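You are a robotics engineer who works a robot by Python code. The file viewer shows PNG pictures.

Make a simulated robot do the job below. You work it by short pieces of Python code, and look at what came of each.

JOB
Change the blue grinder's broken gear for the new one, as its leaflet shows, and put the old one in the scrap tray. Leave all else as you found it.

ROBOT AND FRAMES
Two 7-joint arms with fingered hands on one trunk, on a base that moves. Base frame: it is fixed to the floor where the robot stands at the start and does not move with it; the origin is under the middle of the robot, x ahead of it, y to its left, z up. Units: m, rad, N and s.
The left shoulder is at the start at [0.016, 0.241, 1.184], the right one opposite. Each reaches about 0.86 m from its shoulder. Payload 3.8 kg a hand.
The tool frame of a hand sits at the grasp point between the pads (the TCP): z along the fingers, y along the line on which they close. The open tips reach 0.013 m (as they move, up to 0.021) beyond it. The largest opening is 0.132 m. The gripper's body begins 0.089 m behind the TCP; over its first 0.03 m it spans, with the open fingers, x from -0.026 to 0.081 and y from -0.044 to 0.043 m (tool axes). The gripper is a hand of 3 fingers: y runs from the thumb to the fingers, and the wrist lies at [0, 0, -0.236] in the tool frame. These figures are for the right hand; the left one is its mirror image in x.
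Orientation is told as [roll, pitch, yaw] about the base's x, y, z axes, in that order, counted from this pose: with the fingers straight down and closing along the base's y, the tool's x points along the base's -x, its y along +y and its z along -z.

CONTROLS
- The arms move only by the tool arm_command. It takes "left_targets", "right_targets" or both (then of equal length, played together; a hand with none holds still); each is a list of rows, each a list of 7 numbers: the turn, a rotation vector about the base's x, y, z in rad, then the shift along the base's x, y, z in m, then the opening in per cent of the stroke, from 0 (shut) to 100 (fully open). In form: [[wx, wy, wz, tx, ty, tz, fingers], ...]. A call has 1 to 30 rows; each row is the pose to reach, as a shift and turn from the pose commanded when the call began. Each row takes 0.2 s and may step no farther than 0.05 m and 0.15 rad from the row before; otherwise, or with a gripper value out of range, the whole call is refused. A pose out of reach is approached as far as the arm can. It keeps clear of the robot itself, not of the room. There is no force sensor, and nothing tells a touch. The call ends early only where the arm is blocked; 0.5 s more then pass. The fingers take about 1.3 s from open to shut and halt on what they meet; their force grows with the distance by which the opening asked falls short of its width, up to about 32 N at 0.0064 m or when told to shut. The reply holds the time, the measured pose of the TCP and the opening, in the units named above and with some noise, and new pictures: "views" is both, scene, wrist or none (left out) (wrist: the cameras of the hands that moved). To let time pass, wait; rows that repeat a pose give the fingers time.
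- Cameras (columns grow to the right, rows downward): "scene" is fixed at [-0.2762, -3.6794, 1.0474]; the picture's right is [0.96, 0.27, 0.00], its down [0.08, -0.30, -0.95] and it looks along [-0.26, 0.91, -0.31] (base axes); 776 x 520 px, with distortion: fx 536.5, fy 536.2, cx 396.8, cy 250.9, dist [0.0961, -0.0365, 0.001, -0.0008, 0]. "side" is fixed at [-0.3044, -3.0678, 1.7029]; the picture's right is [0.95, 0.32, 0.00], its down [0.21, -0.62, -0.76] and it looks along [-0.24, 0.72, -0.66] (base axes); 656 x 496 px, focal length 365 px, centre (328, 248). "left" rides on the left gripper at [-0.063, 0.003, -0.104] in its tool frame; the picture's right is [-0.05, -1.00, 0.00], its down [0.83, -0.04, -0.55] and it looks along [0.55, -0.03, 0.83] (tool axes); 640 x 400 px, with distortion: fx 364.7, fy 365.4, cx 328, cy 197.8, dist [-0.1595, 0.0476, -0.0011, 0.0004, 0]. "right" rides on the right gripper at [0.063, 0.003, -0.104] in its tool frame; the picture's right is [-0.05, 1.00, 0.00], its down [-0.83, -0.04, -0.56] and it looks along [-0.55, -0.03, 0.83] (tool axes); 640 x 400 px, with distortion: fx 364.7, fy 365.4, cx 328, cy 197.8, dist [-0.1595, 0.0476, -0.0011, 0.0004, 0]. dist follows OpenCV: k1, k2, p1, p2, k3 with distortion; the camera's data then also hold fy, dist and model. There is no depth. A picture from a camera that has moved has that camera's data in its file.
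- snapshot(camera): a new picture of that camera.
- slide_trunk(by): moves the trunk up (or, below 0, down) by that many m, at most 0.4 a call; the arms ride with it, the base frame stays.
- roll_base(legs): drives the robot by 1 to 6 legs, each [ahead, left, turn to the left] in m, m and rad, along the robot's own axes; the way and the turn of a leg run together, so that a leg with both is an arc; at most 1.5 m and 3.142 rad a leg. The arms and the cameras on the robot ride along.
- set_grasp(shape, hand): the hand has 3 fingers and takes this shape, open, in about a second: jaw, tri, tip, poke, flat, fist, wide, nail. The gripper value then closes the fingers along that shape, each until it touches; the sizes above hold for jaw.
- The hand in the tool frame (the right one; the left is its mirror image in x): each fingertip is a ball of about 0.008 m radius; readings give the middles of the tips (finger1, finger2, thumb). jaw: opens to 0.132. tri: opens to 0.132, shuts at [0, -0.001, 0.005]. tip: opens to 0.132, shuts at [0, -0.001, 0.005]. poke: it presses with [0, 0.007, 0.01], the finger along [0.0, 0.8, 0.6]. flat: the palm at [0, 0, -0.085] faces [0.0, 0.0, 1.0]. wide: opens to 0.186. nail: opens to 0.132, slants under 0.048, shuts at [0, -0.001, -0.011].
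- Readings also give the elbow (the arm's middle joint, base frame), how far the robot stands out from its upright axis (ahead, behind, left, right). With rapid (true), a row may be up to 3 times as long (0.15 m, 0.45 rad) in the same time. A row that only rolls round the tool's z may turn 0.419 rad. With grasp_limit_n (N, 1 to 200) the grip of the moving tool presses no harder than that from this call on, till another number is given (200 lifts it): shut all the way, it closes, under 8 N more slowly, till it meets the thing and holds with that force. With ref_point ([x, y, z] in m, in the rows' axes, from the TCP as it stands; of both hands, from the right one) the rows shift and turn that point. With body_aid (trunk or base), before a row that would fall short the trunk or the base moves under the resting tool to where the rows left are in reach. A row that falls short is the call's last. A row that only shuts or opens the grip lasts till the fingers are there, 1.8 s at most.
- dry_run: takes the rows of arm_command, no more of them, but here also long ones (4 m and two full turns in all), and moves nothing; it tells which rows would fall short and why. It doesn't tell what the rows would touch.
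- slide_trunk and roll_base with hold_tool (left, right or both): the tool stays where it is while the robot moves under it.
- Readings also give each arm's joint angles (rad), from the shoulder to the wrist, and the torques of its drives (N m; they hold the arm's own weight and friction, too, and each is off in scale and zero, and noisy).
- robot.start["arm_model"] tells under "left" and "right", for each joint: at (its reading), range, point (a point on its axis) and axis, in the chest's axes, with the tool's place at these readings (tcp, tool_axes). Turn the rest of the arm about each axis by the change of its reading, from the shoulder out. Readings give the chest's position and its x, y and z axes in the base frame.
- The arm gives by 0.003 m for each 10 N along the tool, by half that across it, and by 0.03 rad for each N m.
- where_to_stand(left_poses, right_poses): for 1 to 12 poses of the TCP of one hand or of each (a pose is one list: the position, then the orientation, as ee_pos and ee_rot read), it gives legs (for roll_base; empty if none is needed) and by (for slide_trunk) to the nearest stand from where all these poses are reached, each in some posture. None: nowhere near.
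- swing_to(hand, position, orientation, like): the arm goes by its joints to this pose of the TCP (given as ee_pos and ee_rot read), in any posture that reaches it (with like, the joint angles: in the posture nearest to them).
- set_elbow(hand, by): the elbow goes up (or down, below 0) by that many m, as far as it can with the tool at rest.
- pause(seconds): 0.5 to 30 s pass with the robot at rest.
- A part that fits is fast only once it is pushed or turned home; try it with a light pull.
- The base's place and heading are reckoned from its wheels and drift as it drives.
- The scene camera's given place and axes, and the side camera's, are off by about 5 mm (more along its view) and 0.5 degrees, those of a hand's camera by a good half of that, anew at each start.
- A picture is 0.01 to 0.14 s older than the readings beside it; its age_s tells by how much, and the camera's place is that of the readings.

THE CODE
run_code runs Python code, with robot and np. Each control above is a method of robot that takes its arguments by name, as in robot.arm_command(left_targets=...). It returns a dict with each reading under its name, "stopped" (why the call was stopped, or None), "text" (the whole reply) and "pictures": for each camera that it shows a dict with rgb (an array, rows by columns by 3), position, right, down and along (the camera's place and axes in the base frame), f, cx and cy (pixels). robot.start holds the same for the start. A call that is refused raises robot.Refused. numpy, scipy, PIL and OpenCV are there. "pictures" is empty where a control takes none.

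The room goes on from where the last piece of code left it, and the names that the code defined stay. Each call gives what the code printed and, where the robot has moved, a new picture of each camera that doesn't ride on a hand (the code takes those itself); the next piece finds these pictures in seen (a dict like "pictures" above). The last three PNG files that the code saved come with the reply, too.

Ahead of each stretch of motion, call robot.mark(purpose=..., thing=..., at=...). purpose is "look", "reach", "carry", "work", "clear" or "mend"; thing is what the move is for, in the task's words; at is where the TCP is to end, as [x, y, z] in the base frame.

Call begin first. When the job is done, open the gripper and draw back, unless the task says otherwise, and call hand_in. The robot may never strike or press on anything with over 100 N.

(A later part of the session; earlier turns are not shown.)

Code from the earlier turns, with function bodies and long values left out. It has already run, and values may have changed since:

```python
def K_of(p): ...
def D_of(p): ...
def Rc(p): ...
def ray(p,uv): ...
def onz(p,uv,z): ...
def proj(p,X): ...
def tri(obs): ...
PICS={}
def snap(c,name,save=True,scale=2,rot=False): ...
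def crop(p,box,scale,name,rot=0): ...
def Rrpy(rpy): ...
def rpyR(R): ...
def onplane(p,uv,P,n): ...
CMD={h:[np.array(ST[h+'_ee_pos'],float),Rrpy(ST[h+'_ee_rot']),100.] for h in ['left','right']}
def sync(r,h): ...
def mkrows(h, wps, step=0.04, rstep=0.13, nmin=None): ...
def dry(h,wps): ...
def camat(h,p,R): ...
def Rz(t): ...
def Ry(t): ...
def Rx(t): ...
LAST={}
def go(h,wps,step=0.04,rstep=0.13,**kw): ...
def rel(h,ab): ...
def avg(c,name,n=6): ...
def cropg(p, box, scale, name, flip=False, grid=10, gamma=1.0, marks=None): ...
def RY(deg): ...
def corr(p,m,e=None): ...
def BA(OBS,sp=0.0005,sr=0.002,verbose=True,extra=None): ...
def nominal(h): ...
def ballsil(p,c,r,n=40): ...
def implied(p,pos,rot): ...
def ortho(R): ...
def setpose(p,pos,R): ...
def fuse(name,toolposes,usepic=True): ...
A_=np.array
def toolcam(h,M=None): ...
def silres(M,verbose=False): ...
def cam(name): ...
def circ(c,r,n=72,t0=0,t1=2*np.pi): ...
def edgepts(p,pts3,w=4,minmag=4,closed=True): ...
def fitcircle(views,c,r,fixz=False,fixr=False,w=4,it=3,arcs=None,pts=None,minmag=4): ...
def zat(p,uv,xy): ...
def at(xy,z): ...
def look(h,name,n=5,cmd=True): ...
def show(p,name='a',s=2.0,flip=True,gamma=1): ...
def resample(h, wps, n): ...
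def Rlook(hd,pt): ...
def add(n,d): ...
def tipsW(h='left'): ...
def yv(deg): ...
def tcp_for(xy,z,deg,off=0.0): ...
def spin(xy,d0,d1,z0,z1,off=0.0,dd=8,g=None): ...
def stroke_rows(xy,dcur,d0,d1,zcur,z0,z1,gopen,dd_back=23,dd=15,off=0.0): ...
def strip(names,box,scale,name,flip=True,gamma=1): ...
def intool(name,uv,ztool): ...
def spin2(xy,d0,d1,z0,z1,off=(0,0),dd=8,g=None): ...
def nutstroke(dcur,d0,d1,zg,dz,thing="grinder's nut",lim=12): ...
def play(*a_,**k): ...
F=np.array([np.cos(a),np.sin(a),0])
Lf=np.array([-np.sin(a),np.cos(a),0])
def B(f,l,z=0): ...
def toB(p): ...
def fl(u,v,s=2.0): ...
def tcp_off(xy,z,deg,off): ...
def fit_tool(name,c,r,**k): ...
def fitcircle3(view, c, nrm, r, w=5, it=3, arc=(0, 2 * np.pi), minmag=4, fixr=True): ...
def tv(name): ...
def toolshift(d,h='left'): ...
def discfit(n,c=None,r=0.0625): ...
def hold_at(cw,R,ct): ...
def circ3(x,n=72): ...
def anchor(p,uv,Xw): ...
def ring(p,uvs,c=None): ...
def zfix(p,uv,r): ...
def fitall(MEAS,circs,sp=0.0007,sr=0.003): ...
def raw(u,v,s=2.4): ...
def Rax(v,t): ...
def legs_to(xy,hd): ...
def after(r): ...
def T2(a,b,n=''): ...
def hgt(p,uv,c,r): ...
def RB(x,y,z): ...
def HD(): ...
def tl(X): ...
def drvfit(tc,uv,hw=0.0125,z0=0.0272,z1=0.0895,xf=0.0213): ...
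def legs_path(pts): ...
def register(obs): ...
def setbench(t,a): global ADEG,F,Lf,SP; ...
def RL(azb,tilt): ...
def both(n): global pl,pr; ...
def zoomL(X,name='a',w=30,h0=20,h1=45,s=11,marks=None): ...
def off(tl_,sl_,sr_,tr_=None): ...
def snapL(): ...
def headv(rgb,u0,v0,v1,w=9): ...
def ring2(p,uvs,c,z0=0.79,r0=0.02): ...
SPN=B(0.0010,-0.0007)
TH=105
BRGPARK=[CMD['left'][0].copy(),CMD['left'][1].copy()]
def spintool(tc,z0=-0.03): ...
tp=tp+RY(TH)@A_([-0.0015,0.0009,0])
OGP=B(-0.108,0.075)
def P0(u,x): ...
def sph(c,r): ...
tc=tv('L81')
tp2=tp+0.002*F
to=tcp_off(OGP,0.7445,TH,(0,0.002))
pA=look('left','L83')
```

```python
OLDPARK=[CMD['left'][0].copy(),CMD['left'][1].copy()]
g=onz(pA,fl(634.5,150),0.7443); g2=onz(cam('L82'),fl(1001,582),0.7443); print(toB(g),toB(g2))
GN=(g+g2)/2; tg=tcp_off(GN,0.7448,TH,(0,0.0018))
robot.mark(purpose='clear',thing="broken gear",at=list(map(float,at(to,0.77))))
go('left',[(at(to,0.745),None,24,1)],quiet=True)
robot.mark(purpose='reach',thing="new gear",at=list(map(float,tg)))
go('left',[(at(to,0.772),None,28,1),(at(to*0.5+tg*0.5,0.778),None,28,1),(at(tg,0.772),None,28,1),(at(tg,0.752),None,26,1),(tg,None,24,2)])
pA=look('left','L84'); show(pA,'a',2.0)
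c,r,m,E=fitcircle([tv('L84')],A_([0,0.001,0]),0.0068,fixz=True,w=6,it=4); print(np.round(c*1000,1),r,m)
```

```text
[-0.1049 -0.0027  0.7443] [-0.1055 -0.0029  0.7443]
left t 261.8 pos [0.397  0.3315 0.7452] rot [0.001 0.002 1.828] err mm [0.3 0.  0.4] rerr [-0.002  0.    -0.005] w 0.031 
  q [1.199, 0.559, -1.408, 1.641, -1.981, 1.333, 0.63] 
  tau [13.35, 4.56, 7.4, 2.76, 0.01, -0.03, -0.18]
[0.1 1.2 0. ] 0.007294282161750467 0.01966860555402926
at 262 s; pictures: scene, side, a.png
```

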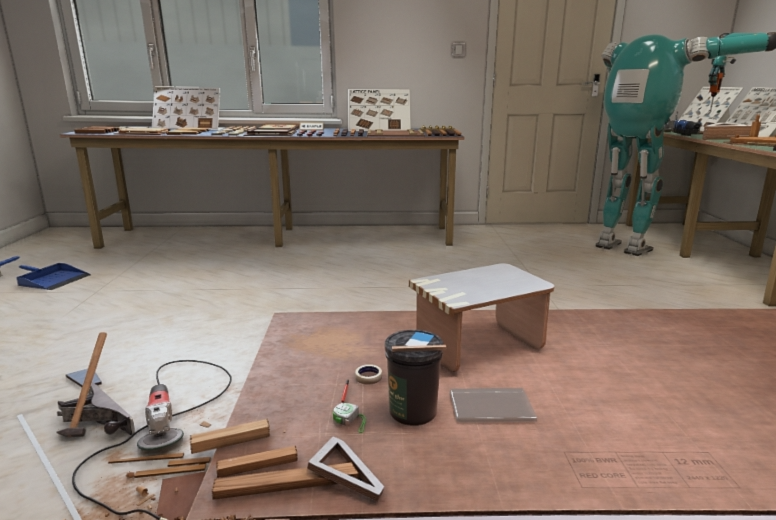

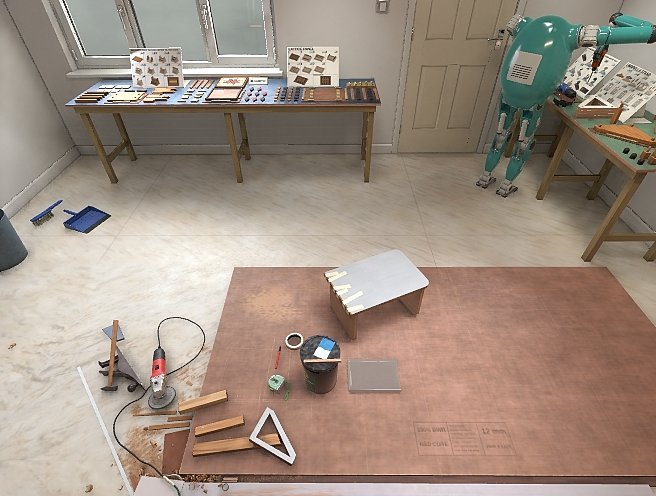

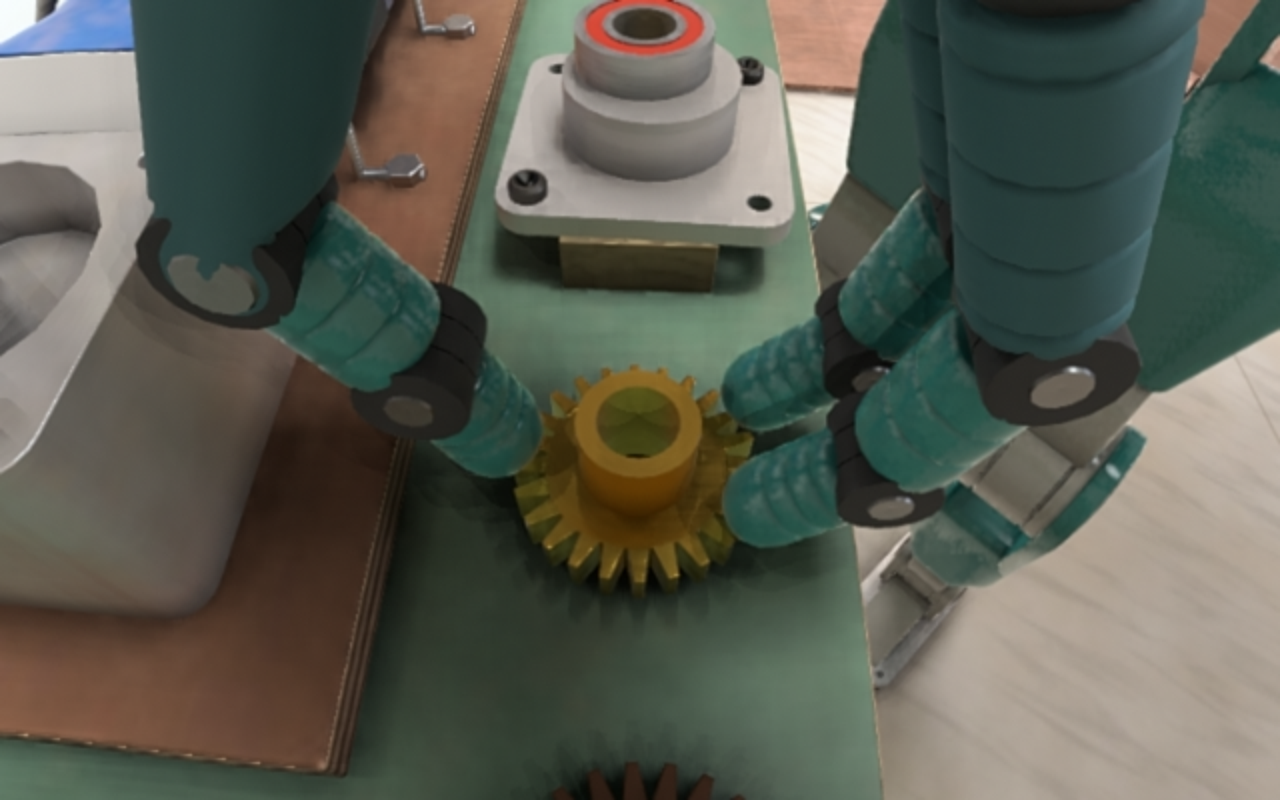

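```python
go('left',[(None,None,0,1),(None,None,0,2)],grasp_limit_n=12); print(LAST['left_fingertips'])
tp=tcp_off(SPN,0.87,TH,(0,0.002))
robot.mark(purpose='carry',thing="new gear",at=list(map(float,at(tp,0.791))))
go('left',[(at(tg,0.752),None,0,1),(at(tg,0.79),None,0,1),(at(tg*0.85+tp*0.15,0.835),None,0,1),(at(tg*0.55+tp*0.45,0.868),None,0,1),(at(tg*0.2+tp*0.8,0.876),None,0,1),(at(tp,0.875),None,0,1),(at(tp,0.869),None,0,2)])
pA=look('left','L85'); show(pA,'a',2.0); print(LAST['left_fingertips'])
c,r,m,E=fitcircle([tv('L85')],A_([0,0.001,0]),0.0073,fixz=True,w=6,it=4); print(np.round(c*1000,1),r,m)
```

```text
left t 263.6 pos [0.397  0.3316 0.7451] rot [0.001 0.002 1.828] err mm [0.3 0.1 0.3] rerr [-0.002  0.    -0.005] w 0.0137 
  q [1.199, 0.559, -1.408, 1.641, -1.981, 1.333, 0.63] 
  tau [13.7, 4.04, 8.08, 2.75, 0.04, -0.01, -0.19]
[[-0.012, 0.0126, 0.0053], [0.0125, 0.0143, 0.004], [-0.0005, -0.0143, 0.0042]]
left t 265.6 pos [0.4987 0.3616 0.8689] rot [0.003 0.002 1.828] err mm [ 0.1 -0.5 -0.1] rerr [-0.003  0.002 -0.005] w 0.0135 
  q [1.466, 0.393, -1.267, 1.316, -1.754, 1.503, 0.471] 
  tau [16.49, 5.73, 8.47, 1.5, -0.03, -0.02, -0.13]
[[-0.012, 0.0126, 0.0053], [0.012, 0.0143, 0.0053], [-0.0005, -0.0143, 0.0042]]
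[0.  3.1 0. ] 0.007248960893020273 0.05504913728328082
at 266 s; pictures: scene, side, a.png
```

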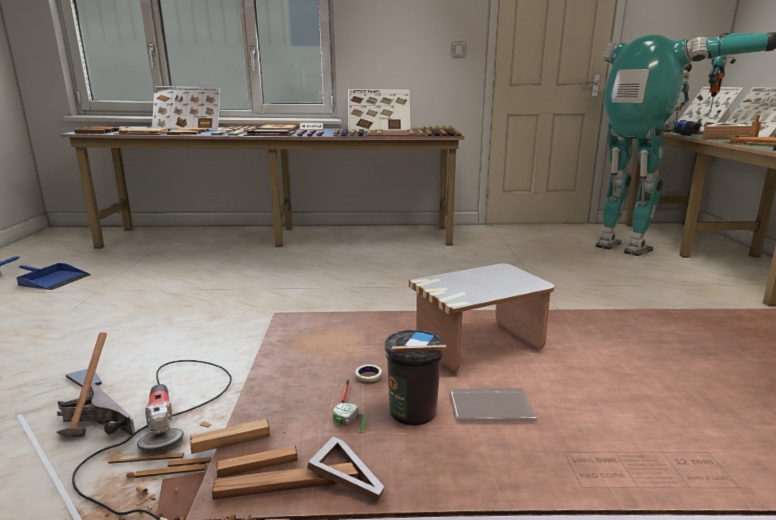

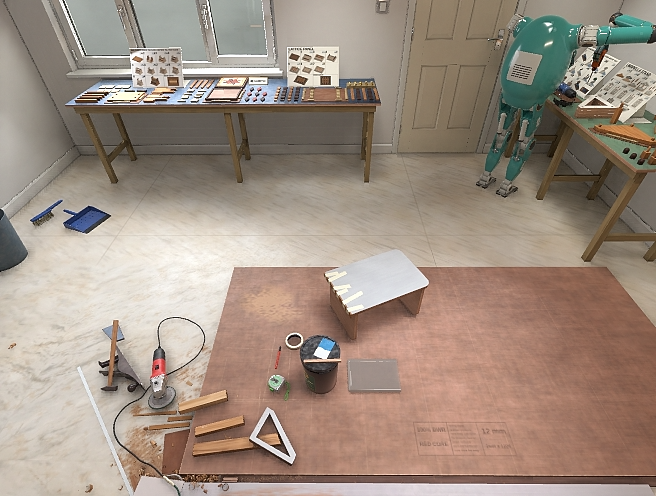

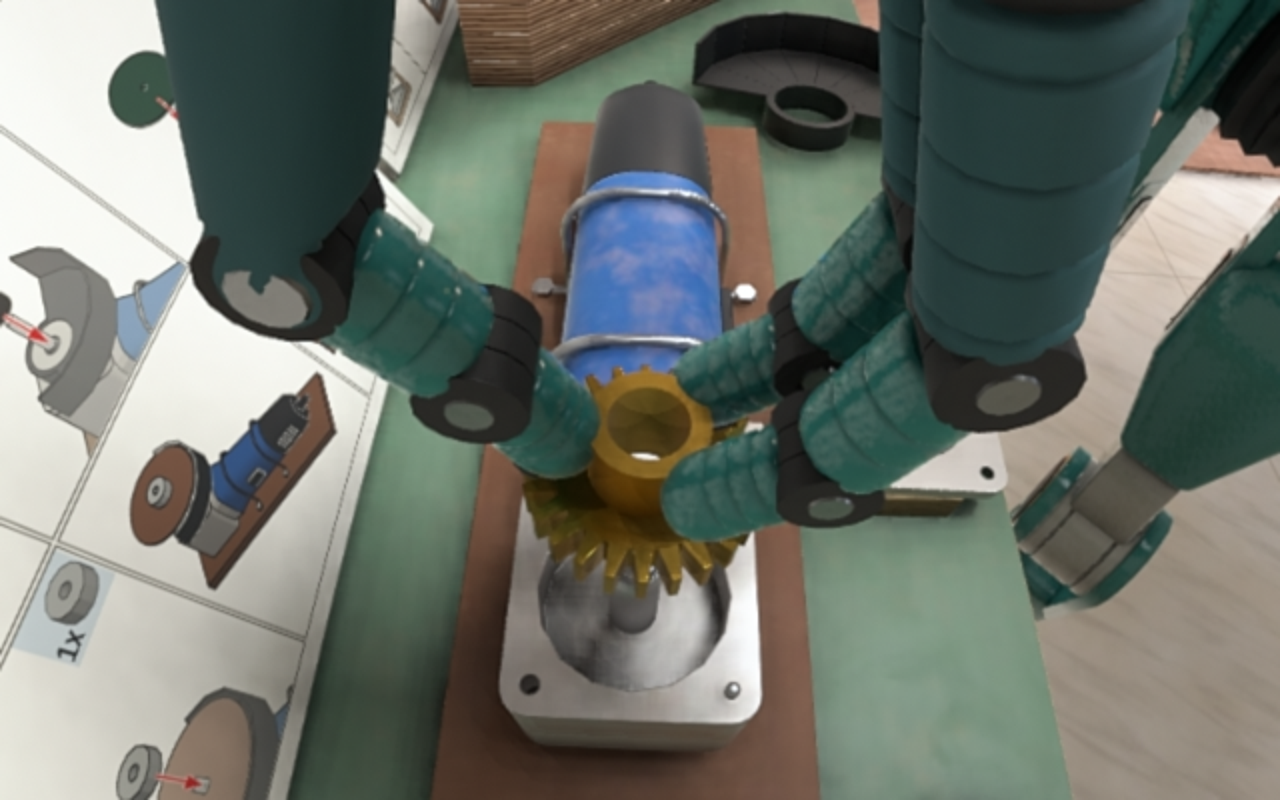

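```python
EZ=A_([0,0,1.])
def blob(rgb,uv,w=8,dark=True):
    u,v=int(round(uv[0])),int(round(uv[1])); g=rgb[v-w:v+w+1,u-w:u+w+1].astype(float).mean(2)
    bg=np.median(np.r_[g[0],g[-1],g[:,0],g[:,-1]]); lo=np.percentile(g,8); W=np.clip((bg-g)/(bg-lo)*2-0.5,0,1)
    yy,xx=np.mgrid[-w:w+1,-w:w+1]; return (u+(W*xx).sum()/W.sum(),v+(W*yy).sum()/W.sum())
ZH=0.782
def spin_from_hole(name,uv,w=8):
    # spindle axis at TCP height, in the tool frame, from the far screw hole (bench +0.026,+0.026)
    p=cam(name); b=blob(p['rgb'],uv,w); X=onz(p,b,ZH)-0.026*F-0.026*Lf
    tc=tv(name); Rw=Rc(p)@Rc(tc).T; pw=p['position']-Rw@tc['position']
    return X,pw,Rw
for n,u in[('L71',(379.7,61.3)),('L76',fl(502,626)),('L82',fl(497,634)),('L85',fl(529,684))]:
    X,pw,Rw=spin_from_hole(n,u,9); print(n,np.round(toB(X),4),'in tool @top',np.round((at(X,0.8397)-pw)@Rw*1000,1))
print(np.round(toB(onz(cam('L82'),fl(625,379),0.8397)),4))
```

```text
L71 [ 0.0012 -0.0008  0.782 ] in tool @top [-0.2 -0.3 21.6]
L76 [0.0007 0.     0.782 ] in tool @top [ -2.4   3.1 -29.6]
L82 [ 0.002  -0.0007  0.782 ] in tool @top [  1.3  -1.4 -10.1]
L85 [ 0.0015 -0.0008  0.782 ] in tool @top [-0.4  1.5 29.3]
[ 0.0017 -0.001   0.8397]
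at 266 s; pictures: none, as the robot has not moved
```

```python
tp=CMD['left'][0]+RY(TH)@A_([-0.0005,-0.0011,0])
go('left',[(at(tp,0.864),None,0,1),(at(tp,0.852),None,0,2),(at(tp,0.83),None,0,3)])
pA=look('left','L86'); show(pA,'a',2.0); print(LAST['left_fingertips'])
```

```text
left t 267.2 pos [0.4999 0.3627 0.832 ] rot [0.001 0.003 1.829] err mm [ 0.4 -0.2  2. ] rerr [-0.003  0.    -0.004] w 0.0135 
  q [1.421, 0.358, -1.302, 1.262, -1.794, 1.443, 0.45] 
  tau [15.9, 4.07, 7.95, 0.95, 0.04, -0.08, -0.22]
[[-0.012, 0.0126, 0.0053], [0.012, 0.0143, 0.0053], [-0.0005, -0.0143, 0.0042]]
at 267 s; pictures: scene, side, a.png
```

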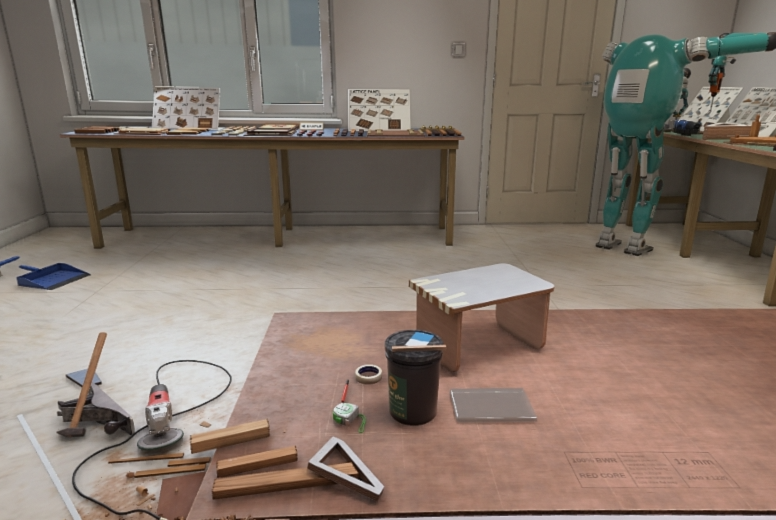

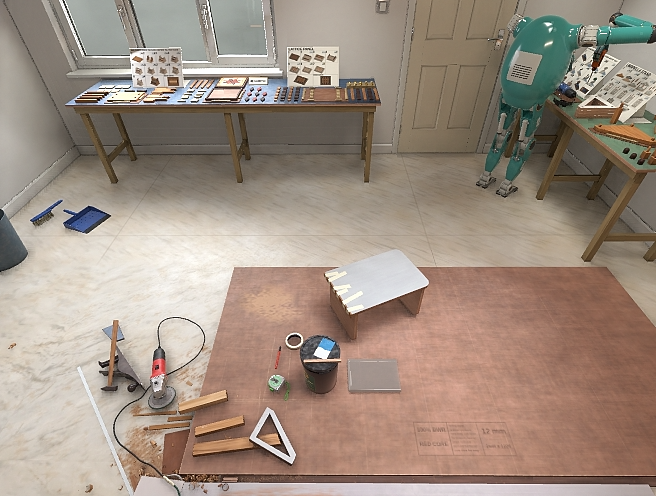

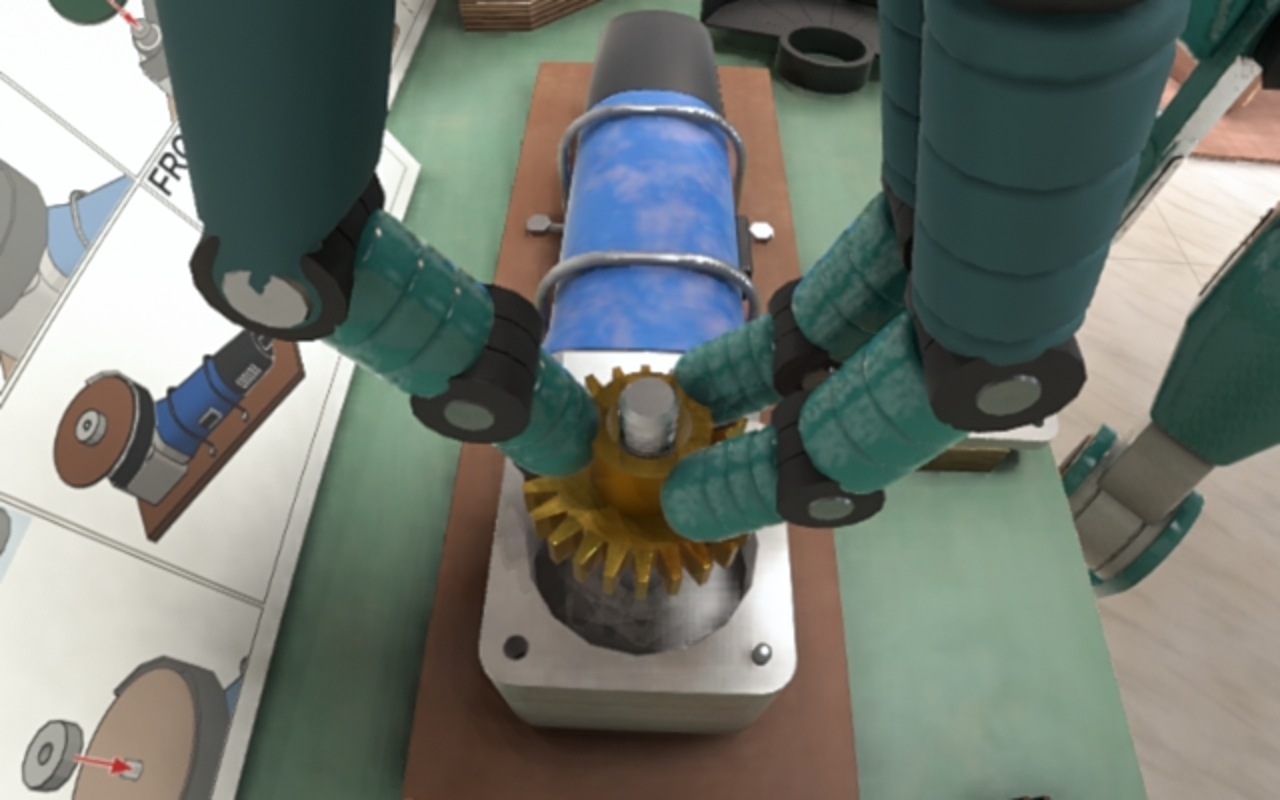

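```python
X,pw,Rw=spin_from_hole('L86',fl(516,647),10); s_=(at(X,0.81)-pw)@Rw; print(np.round(s_*1000,1))
tp=CMD['left'][0]+RY(TH)@A_([(s_[0]-0.0)*0.7,(s_[1]-0.0028)*0.7,0])
go('left',[(at(tp,0.826),None,0,1),(at(tp,0.818),None,0,2),(at(tp,0.806),None,0,2)])
pA=look('left','L87'); show(pA,'a',2.0); print(LAST['left_fingertips'])
```

```text
[-0.8  2.8 21.3]
left t 268.6 pos [0.5    0.3619 0.8071] rot [0.    0.003 1.83 ] err mm [ 0.6 -1.6  1.1] rerr [-0.003 -0.001 -0.003] w 0.0135 
  q [1.389, 0.335, -1.325, 1.22, -1.817, 1.405, 0.431] 
  tau [16.0, 3.89, 7.89, 1.92, 0.1, -0.09, -0.19]
[[-0.0121, 0.0125, 0.0036], [0.012, 0.0143, 0.0053], [-0.0005, -0.0143, 0.0042]]
at 269 s; pictures: scene, side, a.png
```

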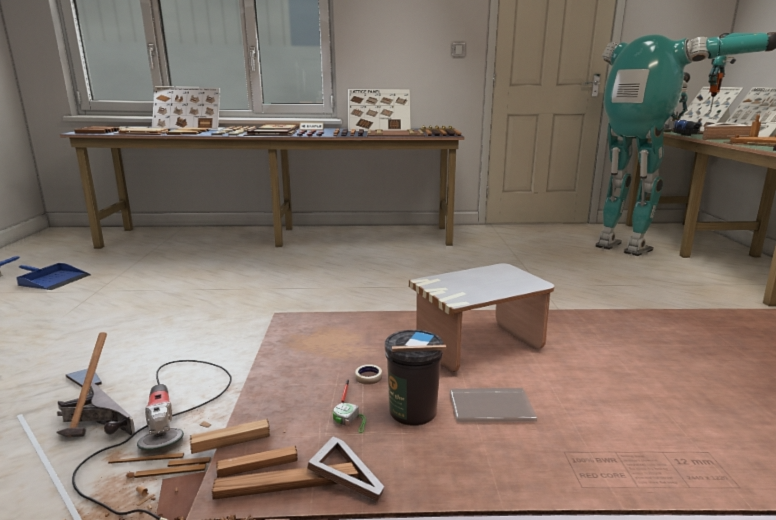

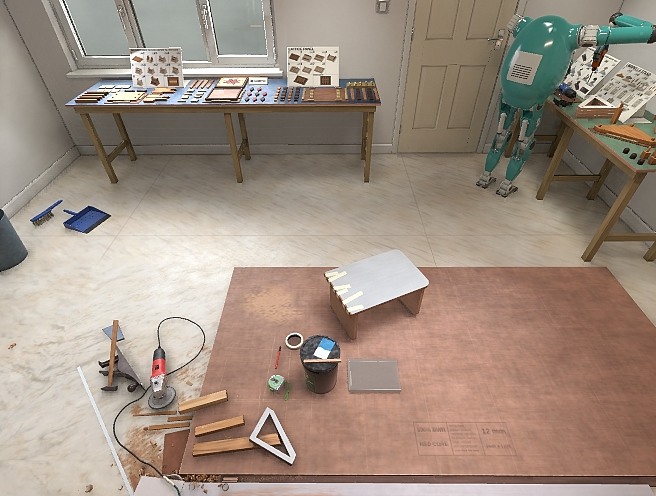

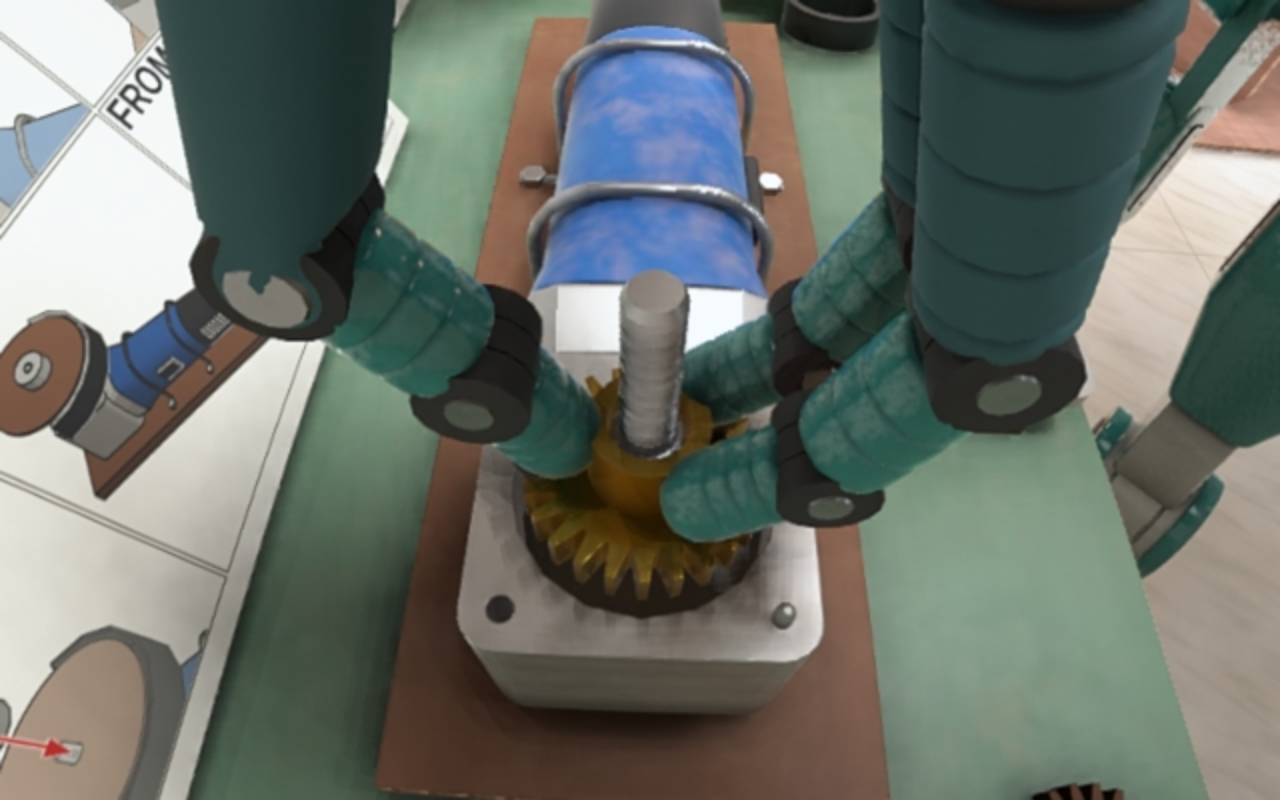

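```python
go('left',[(at(tp,0.796),None,0,1),(at(tp,0.7892),None,0,2)])
pA=look('left','L88'); print(LAST['left_fingertips'])
robot.mark(purpose='clear',thing="new gear",at=list(map(float,at(tp,0.86))))
go('left',[(at(tp,0.7915),None,13,1),(at(tp,0.80),None,18,1),(at(tp,0.83),None,24,1),(at(tp,0.862),None,28,1)])
pl=look('left','L89'); show(pA,'a',2.0); show(pl,'b',2.0)
X,pw,Rw=spin_from_hole('L89',proj(pl,B(0.027,0.0253,ZH))[0],9); print(toB(X))
u=proj(pl,at(X,0.785))[0].astype(int)
cropg(pl,(u[0]-60,u[1]-60,u[0]+60,u[1]+60),8,'c',flip=True,grid=20,marks=[proj(pl,circ(at(X,0.7895),0.011,24)),proj(pl,circ(at(X,0.775),0.024,24))])
```

```text
left t 269.5 pos [0.5003 0.3624 0.7906] rot [0.    0.002 1.829] err mm [ 0.9 -1.1  1.4] rerr [-0.002 -0.001 -0.004] w 0.0136 
  q [1.37, 0.316, -1.339, 1.187, -1.831, 1.377, 0.419] 
  tau [14.74, 2.37, 7.33, 2.12, 0.46, -0.27, -0.21]
[[-0.0121, 0.0125, 0.0036], [0.0125, 0.0146, 0.0035], [-0.0005, -0.0143, 0.0042]]
left t 270.8 pos [0.5004 0.3612 0.8632] rot [0.001 0.003 1.828] err mm [ 1.  -2.3  1.2] rerr [-0.003  0.    -0.005] w 0.0357 
  q [1.464, 0.387, -1.278, 1.307, -1.756, 1.489, 0.471] 
  tau [16.23, 4.38, 8.19, 0.77, 0.11, 0.08, -0.21]
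[0.0014 0.0003 0.782 ]
at 271 s; pictures: scene, side, a.png, b.png, c.png
```

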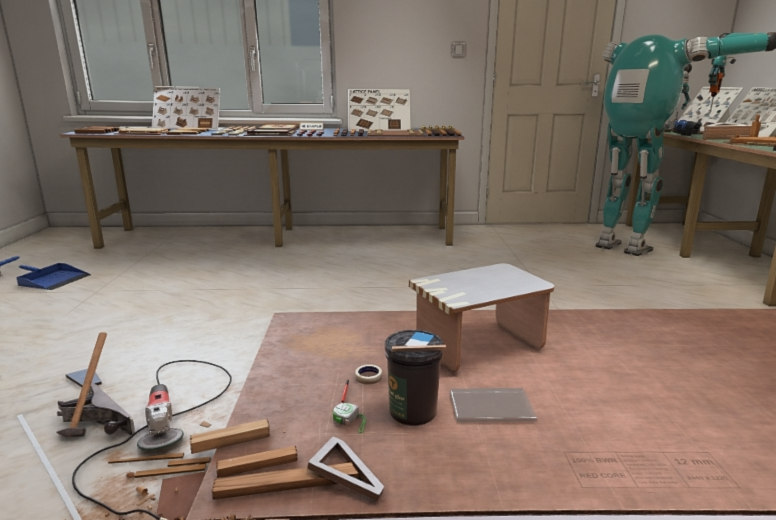

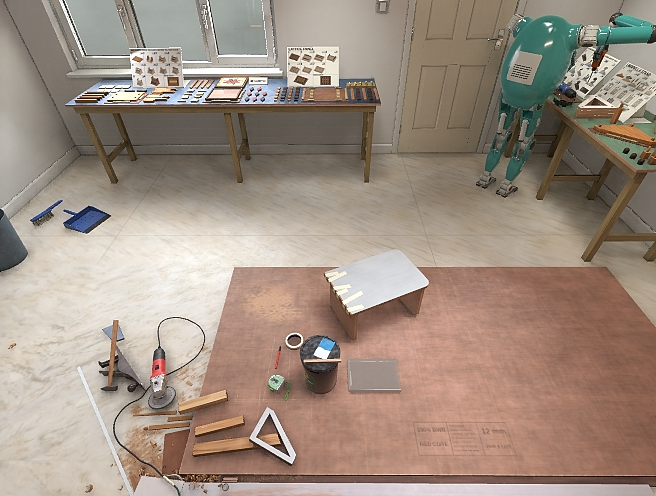

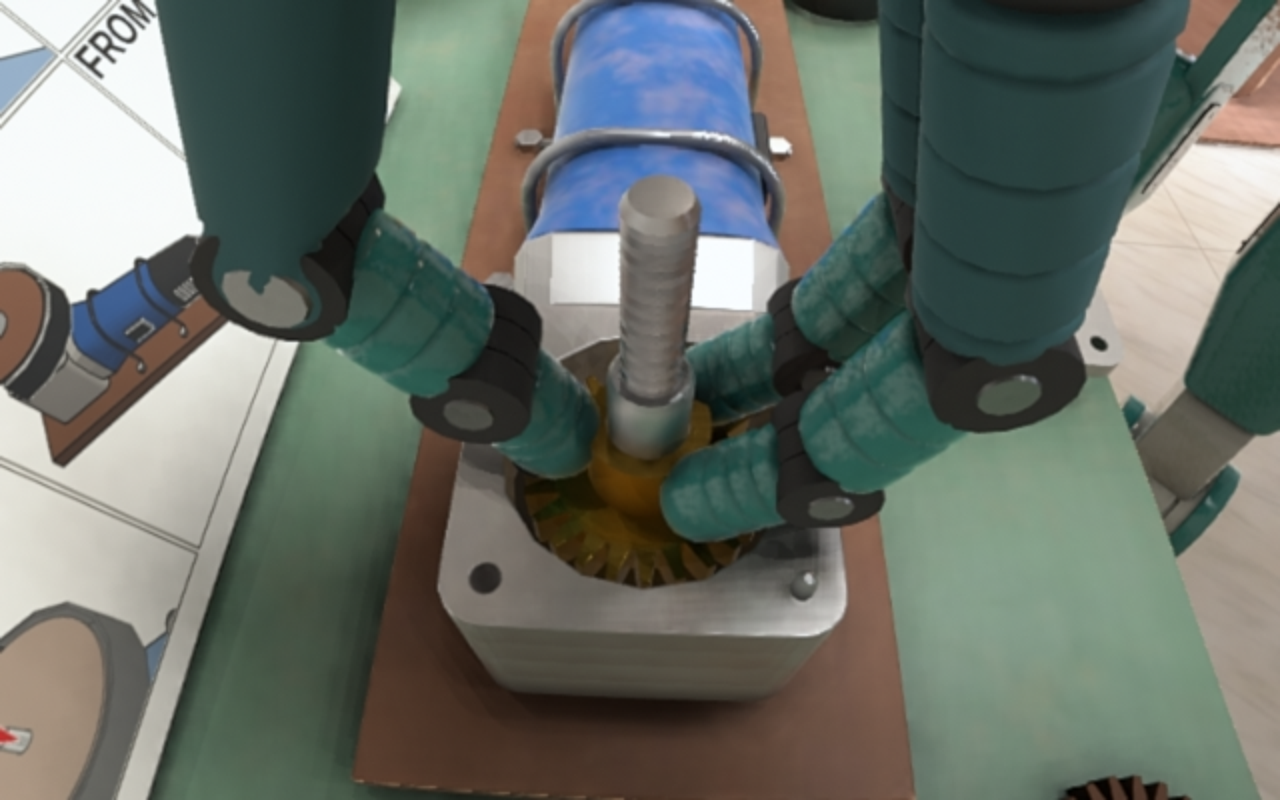

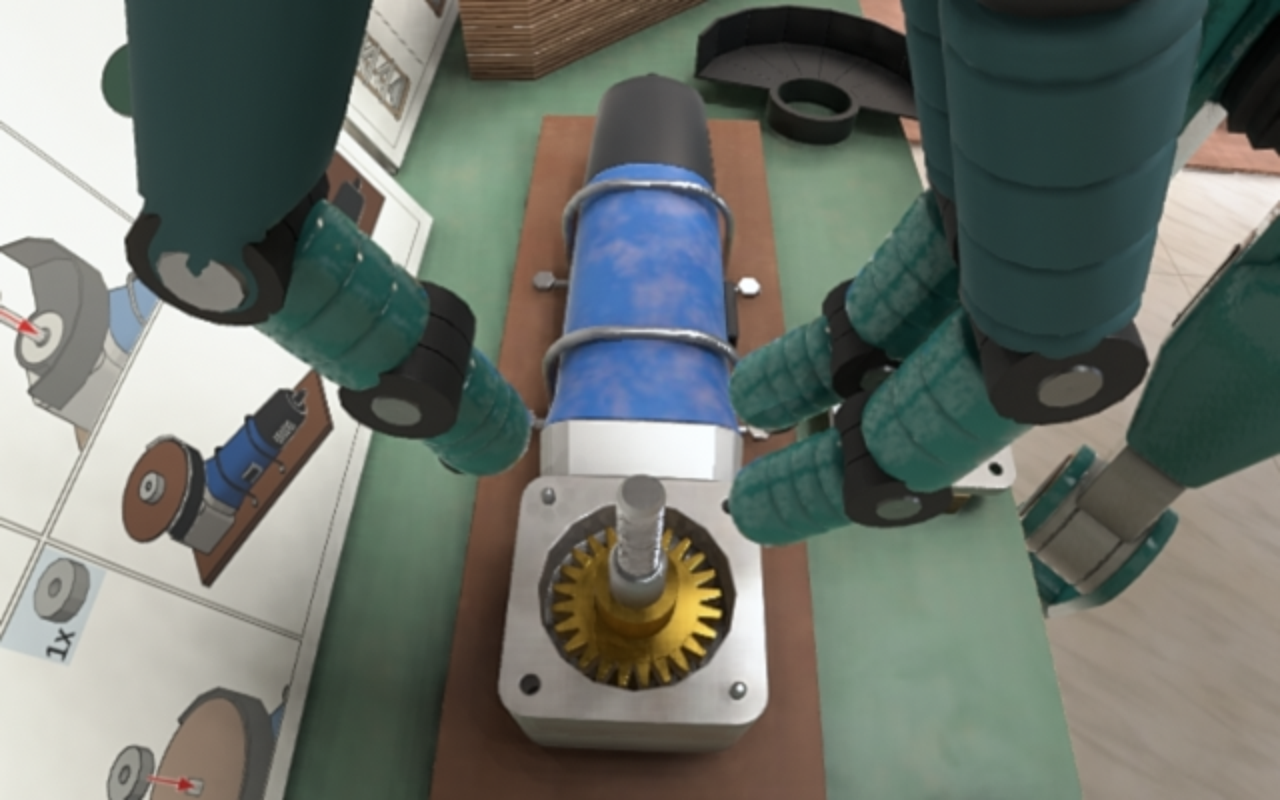

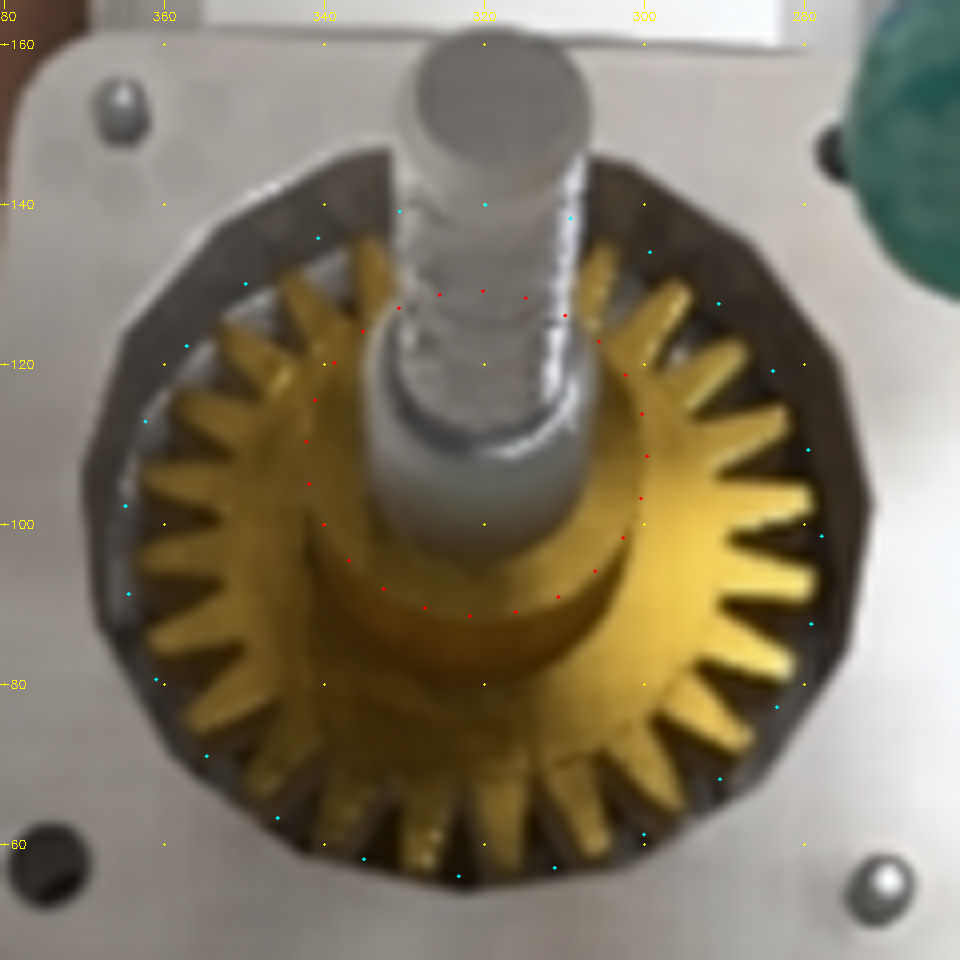

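```python
tb2=BRGPARK[0]+RY(TH)@A_([0.0004,-0.0004,0])
robot.mark(purpose='reach',thing="grinder's bearing",at=list(map(float,at(tb2,0.770))))
go('left',[(at(tp*0.72+tb2*0.28,0.862),None,30,1),(at(tp*0.15+tb2*0.85,0.83),None,32,2),(at(tb2,0.79),None,32,2),(at(tb2,0.776),None,31,1),(at(tb2,0.770),None,30,1)])
pA=look('left','L90')
c,r,m,E=fitcircle([tv('L90')],A_([0,0.001,0.002]),0.0132,fixr=True,w=6,it=4); print(np.round(c*1000,1),r,m); show(pA,'a',2.0)
```

```text
left t 272.6 pos [0.4203 0.2457 0.7718] rot [0.002 0.003 1.828] err mm [ 0.1 -0.9  1.8] rerr [-0.003  0.001 -0.005] w 0.0402 
  q [1.25, 0.415, -1.426, 1.744, -1.998, 1.426, 0.869] 
  tau [12.95, 2.53, 7.69, 2.84, -0.05, -0.05, -0.14]
[1.3 0.1 1.3] 0.0132 0.0377555365777436
at 273 s; pictures: scene, side, a.png
```

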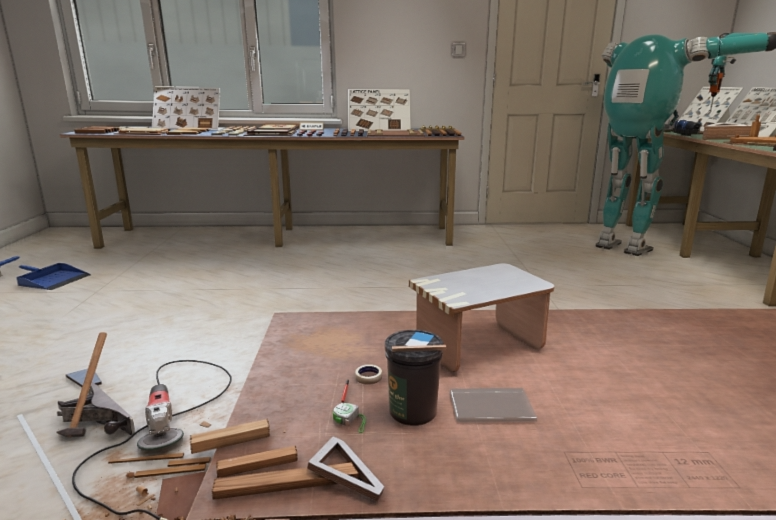

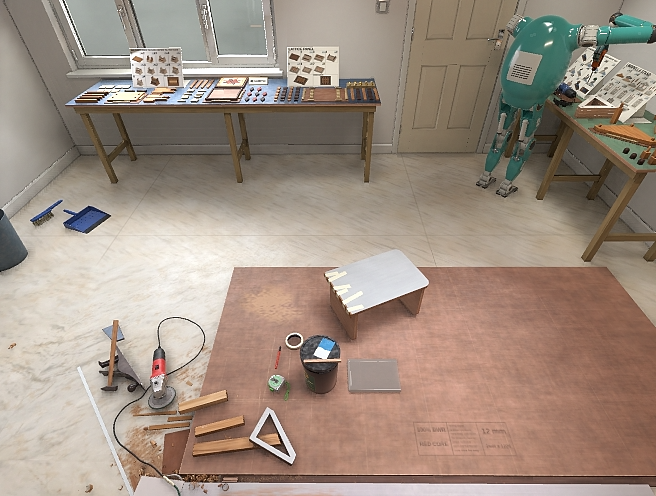

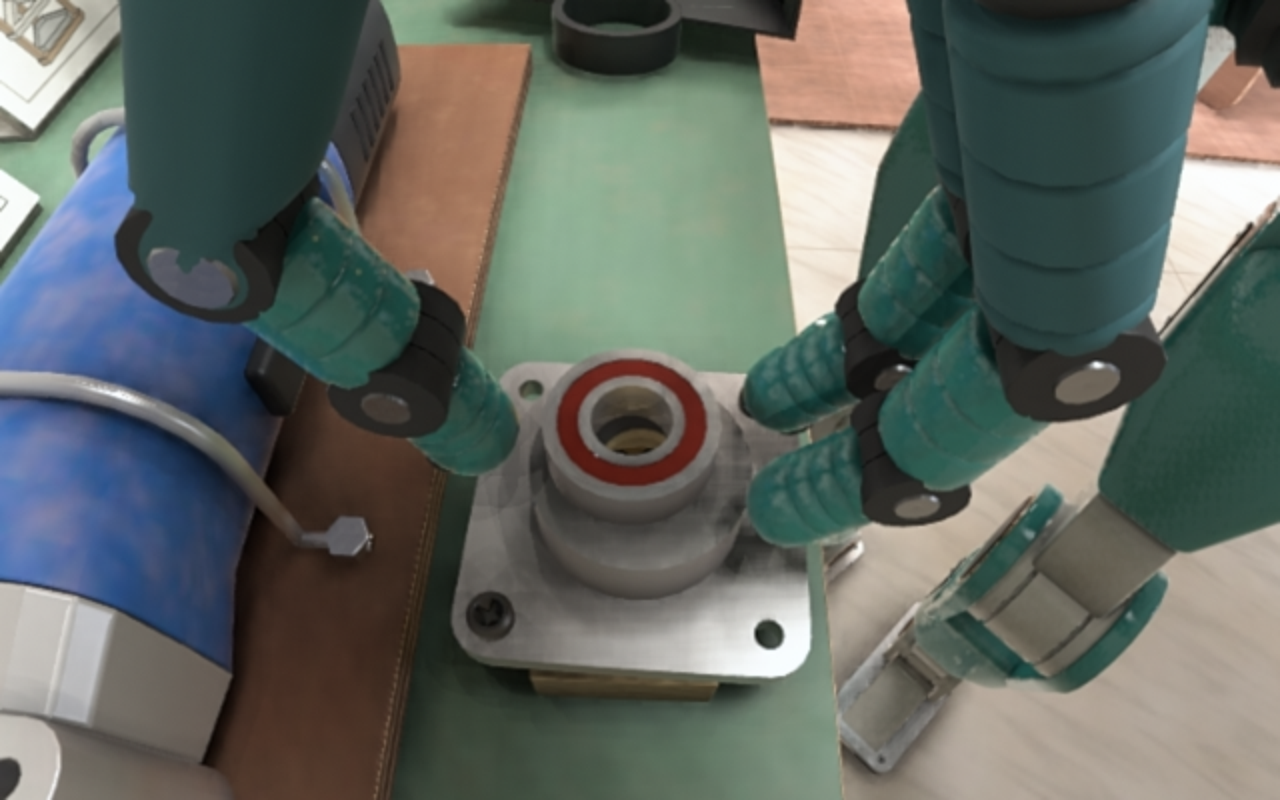

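```python
go('left',[(at(tb2,0.7712),None,26,1),(None,None,0,1),(None,None,0,2)],grasp_limit_n=9); print(LAST['left_fingertips'])
robot.mark(purpose='carry',thing="grinder's bearing",at=list(map(float,at(SPN,0.802))))
go('left',[(at(tb2,0.775),None,0,1),(at(tb2,0.785),None,0,1)]); print(LAST['left_fingertips'])
pA=look('left','L91')
c,r,m,E=fitcircle([tv('L91')],A_([0,0.001,0.002]),0.0132,fixr=True,w=6,it=4); print(np.round(c*1000,1),r,m); show(pA,'a',2.0)
```

```text
left t 274.4 pos [0.4198 0.2454 0.7721] rot [0.002 0.004 1.828] err mm [-0.4 -1.2  0.9] rerr [-0.004  0.001 -0.005] w 0.0242 
  q [1.25, 0.417, -1.424, 1.745, -1.997, 1.428, 0.869] 
  tau [13.35, 3.22, 8.16, 2.65, -0.03, -0.09, -0.17]
[[-0.0115, 0.0183, 0.0042], [0.013, 0.0208, 0.0051], [0.0005, -0.0201, 0.0043]]
left t 275.2 pos [0.4212 0.2461 0.7875] rot [0.001 0.003 1.828] err mm [ 1.  -0.5  2.5] rerr [-0.003  0.    -0.005] w 0.0243 
  q [1.269, 0.429, -1.407, 1.77, -1.974, 1.449, 0.88] 
  tau [13.4, 3.02, 8.37, 2.15, 0.16, 0.09, -0.24]
[[-0.0115, 0.0183, 0.0042], [0.0117, 0.02, 0.005], [0.0005, -0.0201, 0.0043]]
[1.1 1.7 1.9] 0.0132 0.07022982774847024
at 275 s; pictures: scene, side, a.png
```

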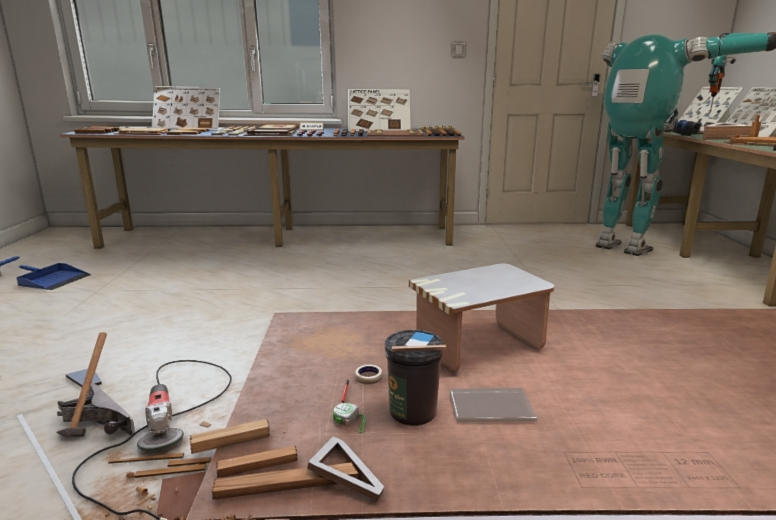

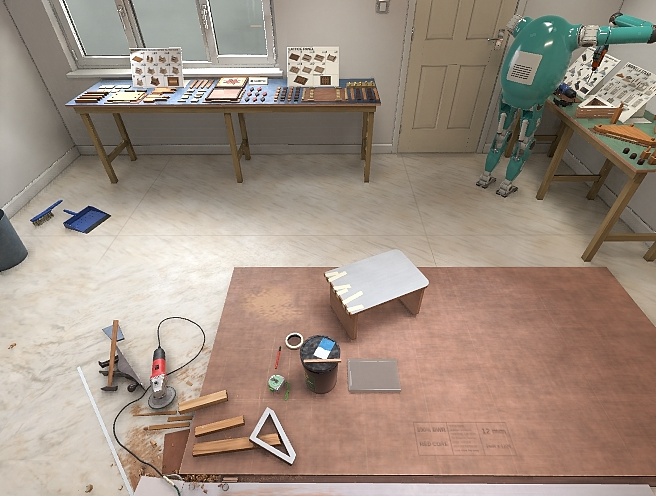

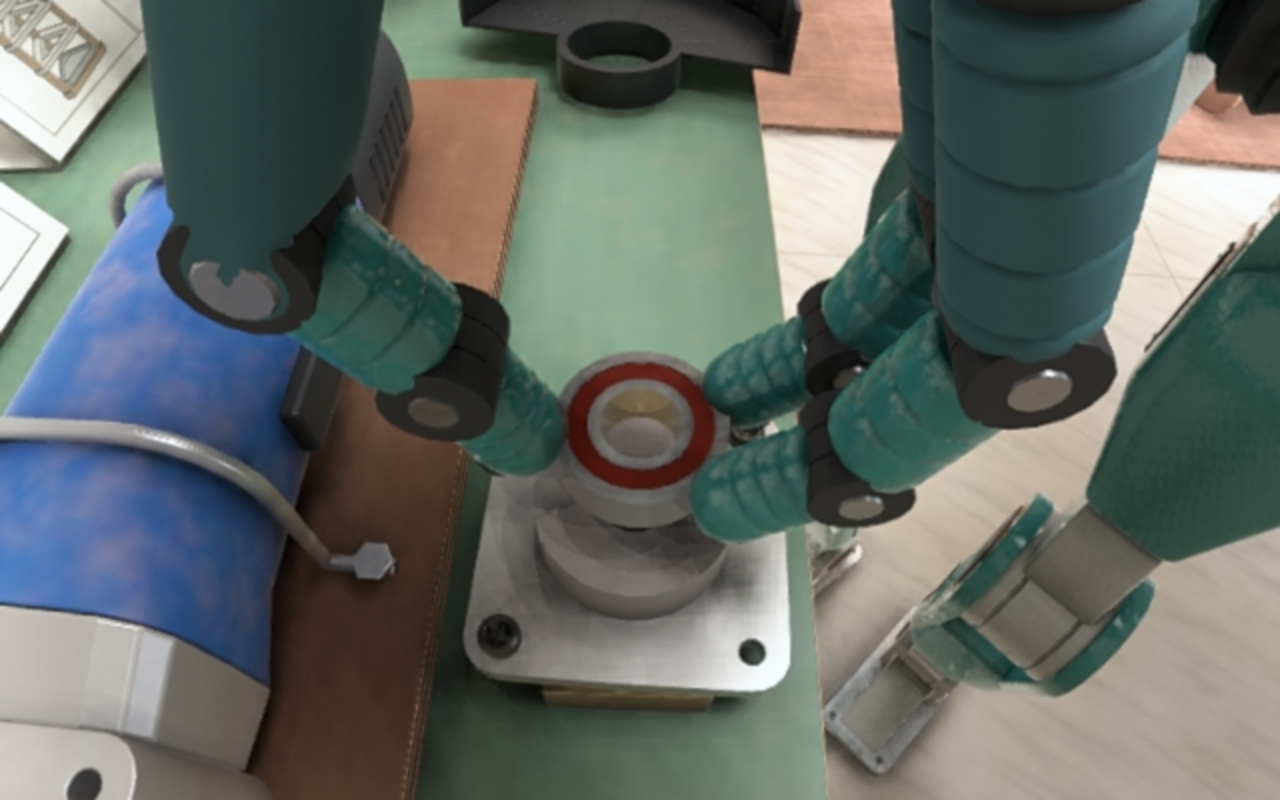

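```python
TPG=tp.copy()
tp=TPG+RY(TH)@A_([-0.0012,0.0011,0])
go('left',[(at(tb2*0.9+tp*0.1,0.82),None,0,1),(at(tb2*0.65+tp*0.35,0.85),None,0,1),(at(tb2*0.35+tp*0.65,0.863),None,0,1),(at(tb2*0.1+tp*0.9,0.865),None,0,1),(at(tp,0.863),None,0,1),(at(tp,0.857),None,0,2)])
pA=look('left','L92')
c,r,m,E=fitcircle([tv('L92')],A_([0,0.001,0.002]),0.0132,fixr=True,w=6,it=4); print(np.round(c*1000,1),r,m); show(pA,'a',2.0)
X,pw,Rw=spin_from_hole('L92',proj(pA,B(0.027,0.0253,ZH))[0],9); s_=(at(X,0.8397)-pw)@Rw; print(np.round(s_*1000,1))
```

```text
left t 276.8 pos [0.4974 0.3638 0.8579] rot [0.002 0.004 1.828] err mm [-0.6 -0.5  0.9] rerr [-0.004  0.001 -0.005] w 0.0243 
  q [1.447, 0.387, -1.272, 1.302, -1.768, 1.487, 0.461] 
  tau [16.0, 4.82, 7.87, 1.27, -0.04, -0.07, -0.16]
[1.1 1.6 1.9] 0.0132 0.06857985967329092
[ 2.1  0.6 18. ]
at 277 s; pictures: scene, side, a.png
```

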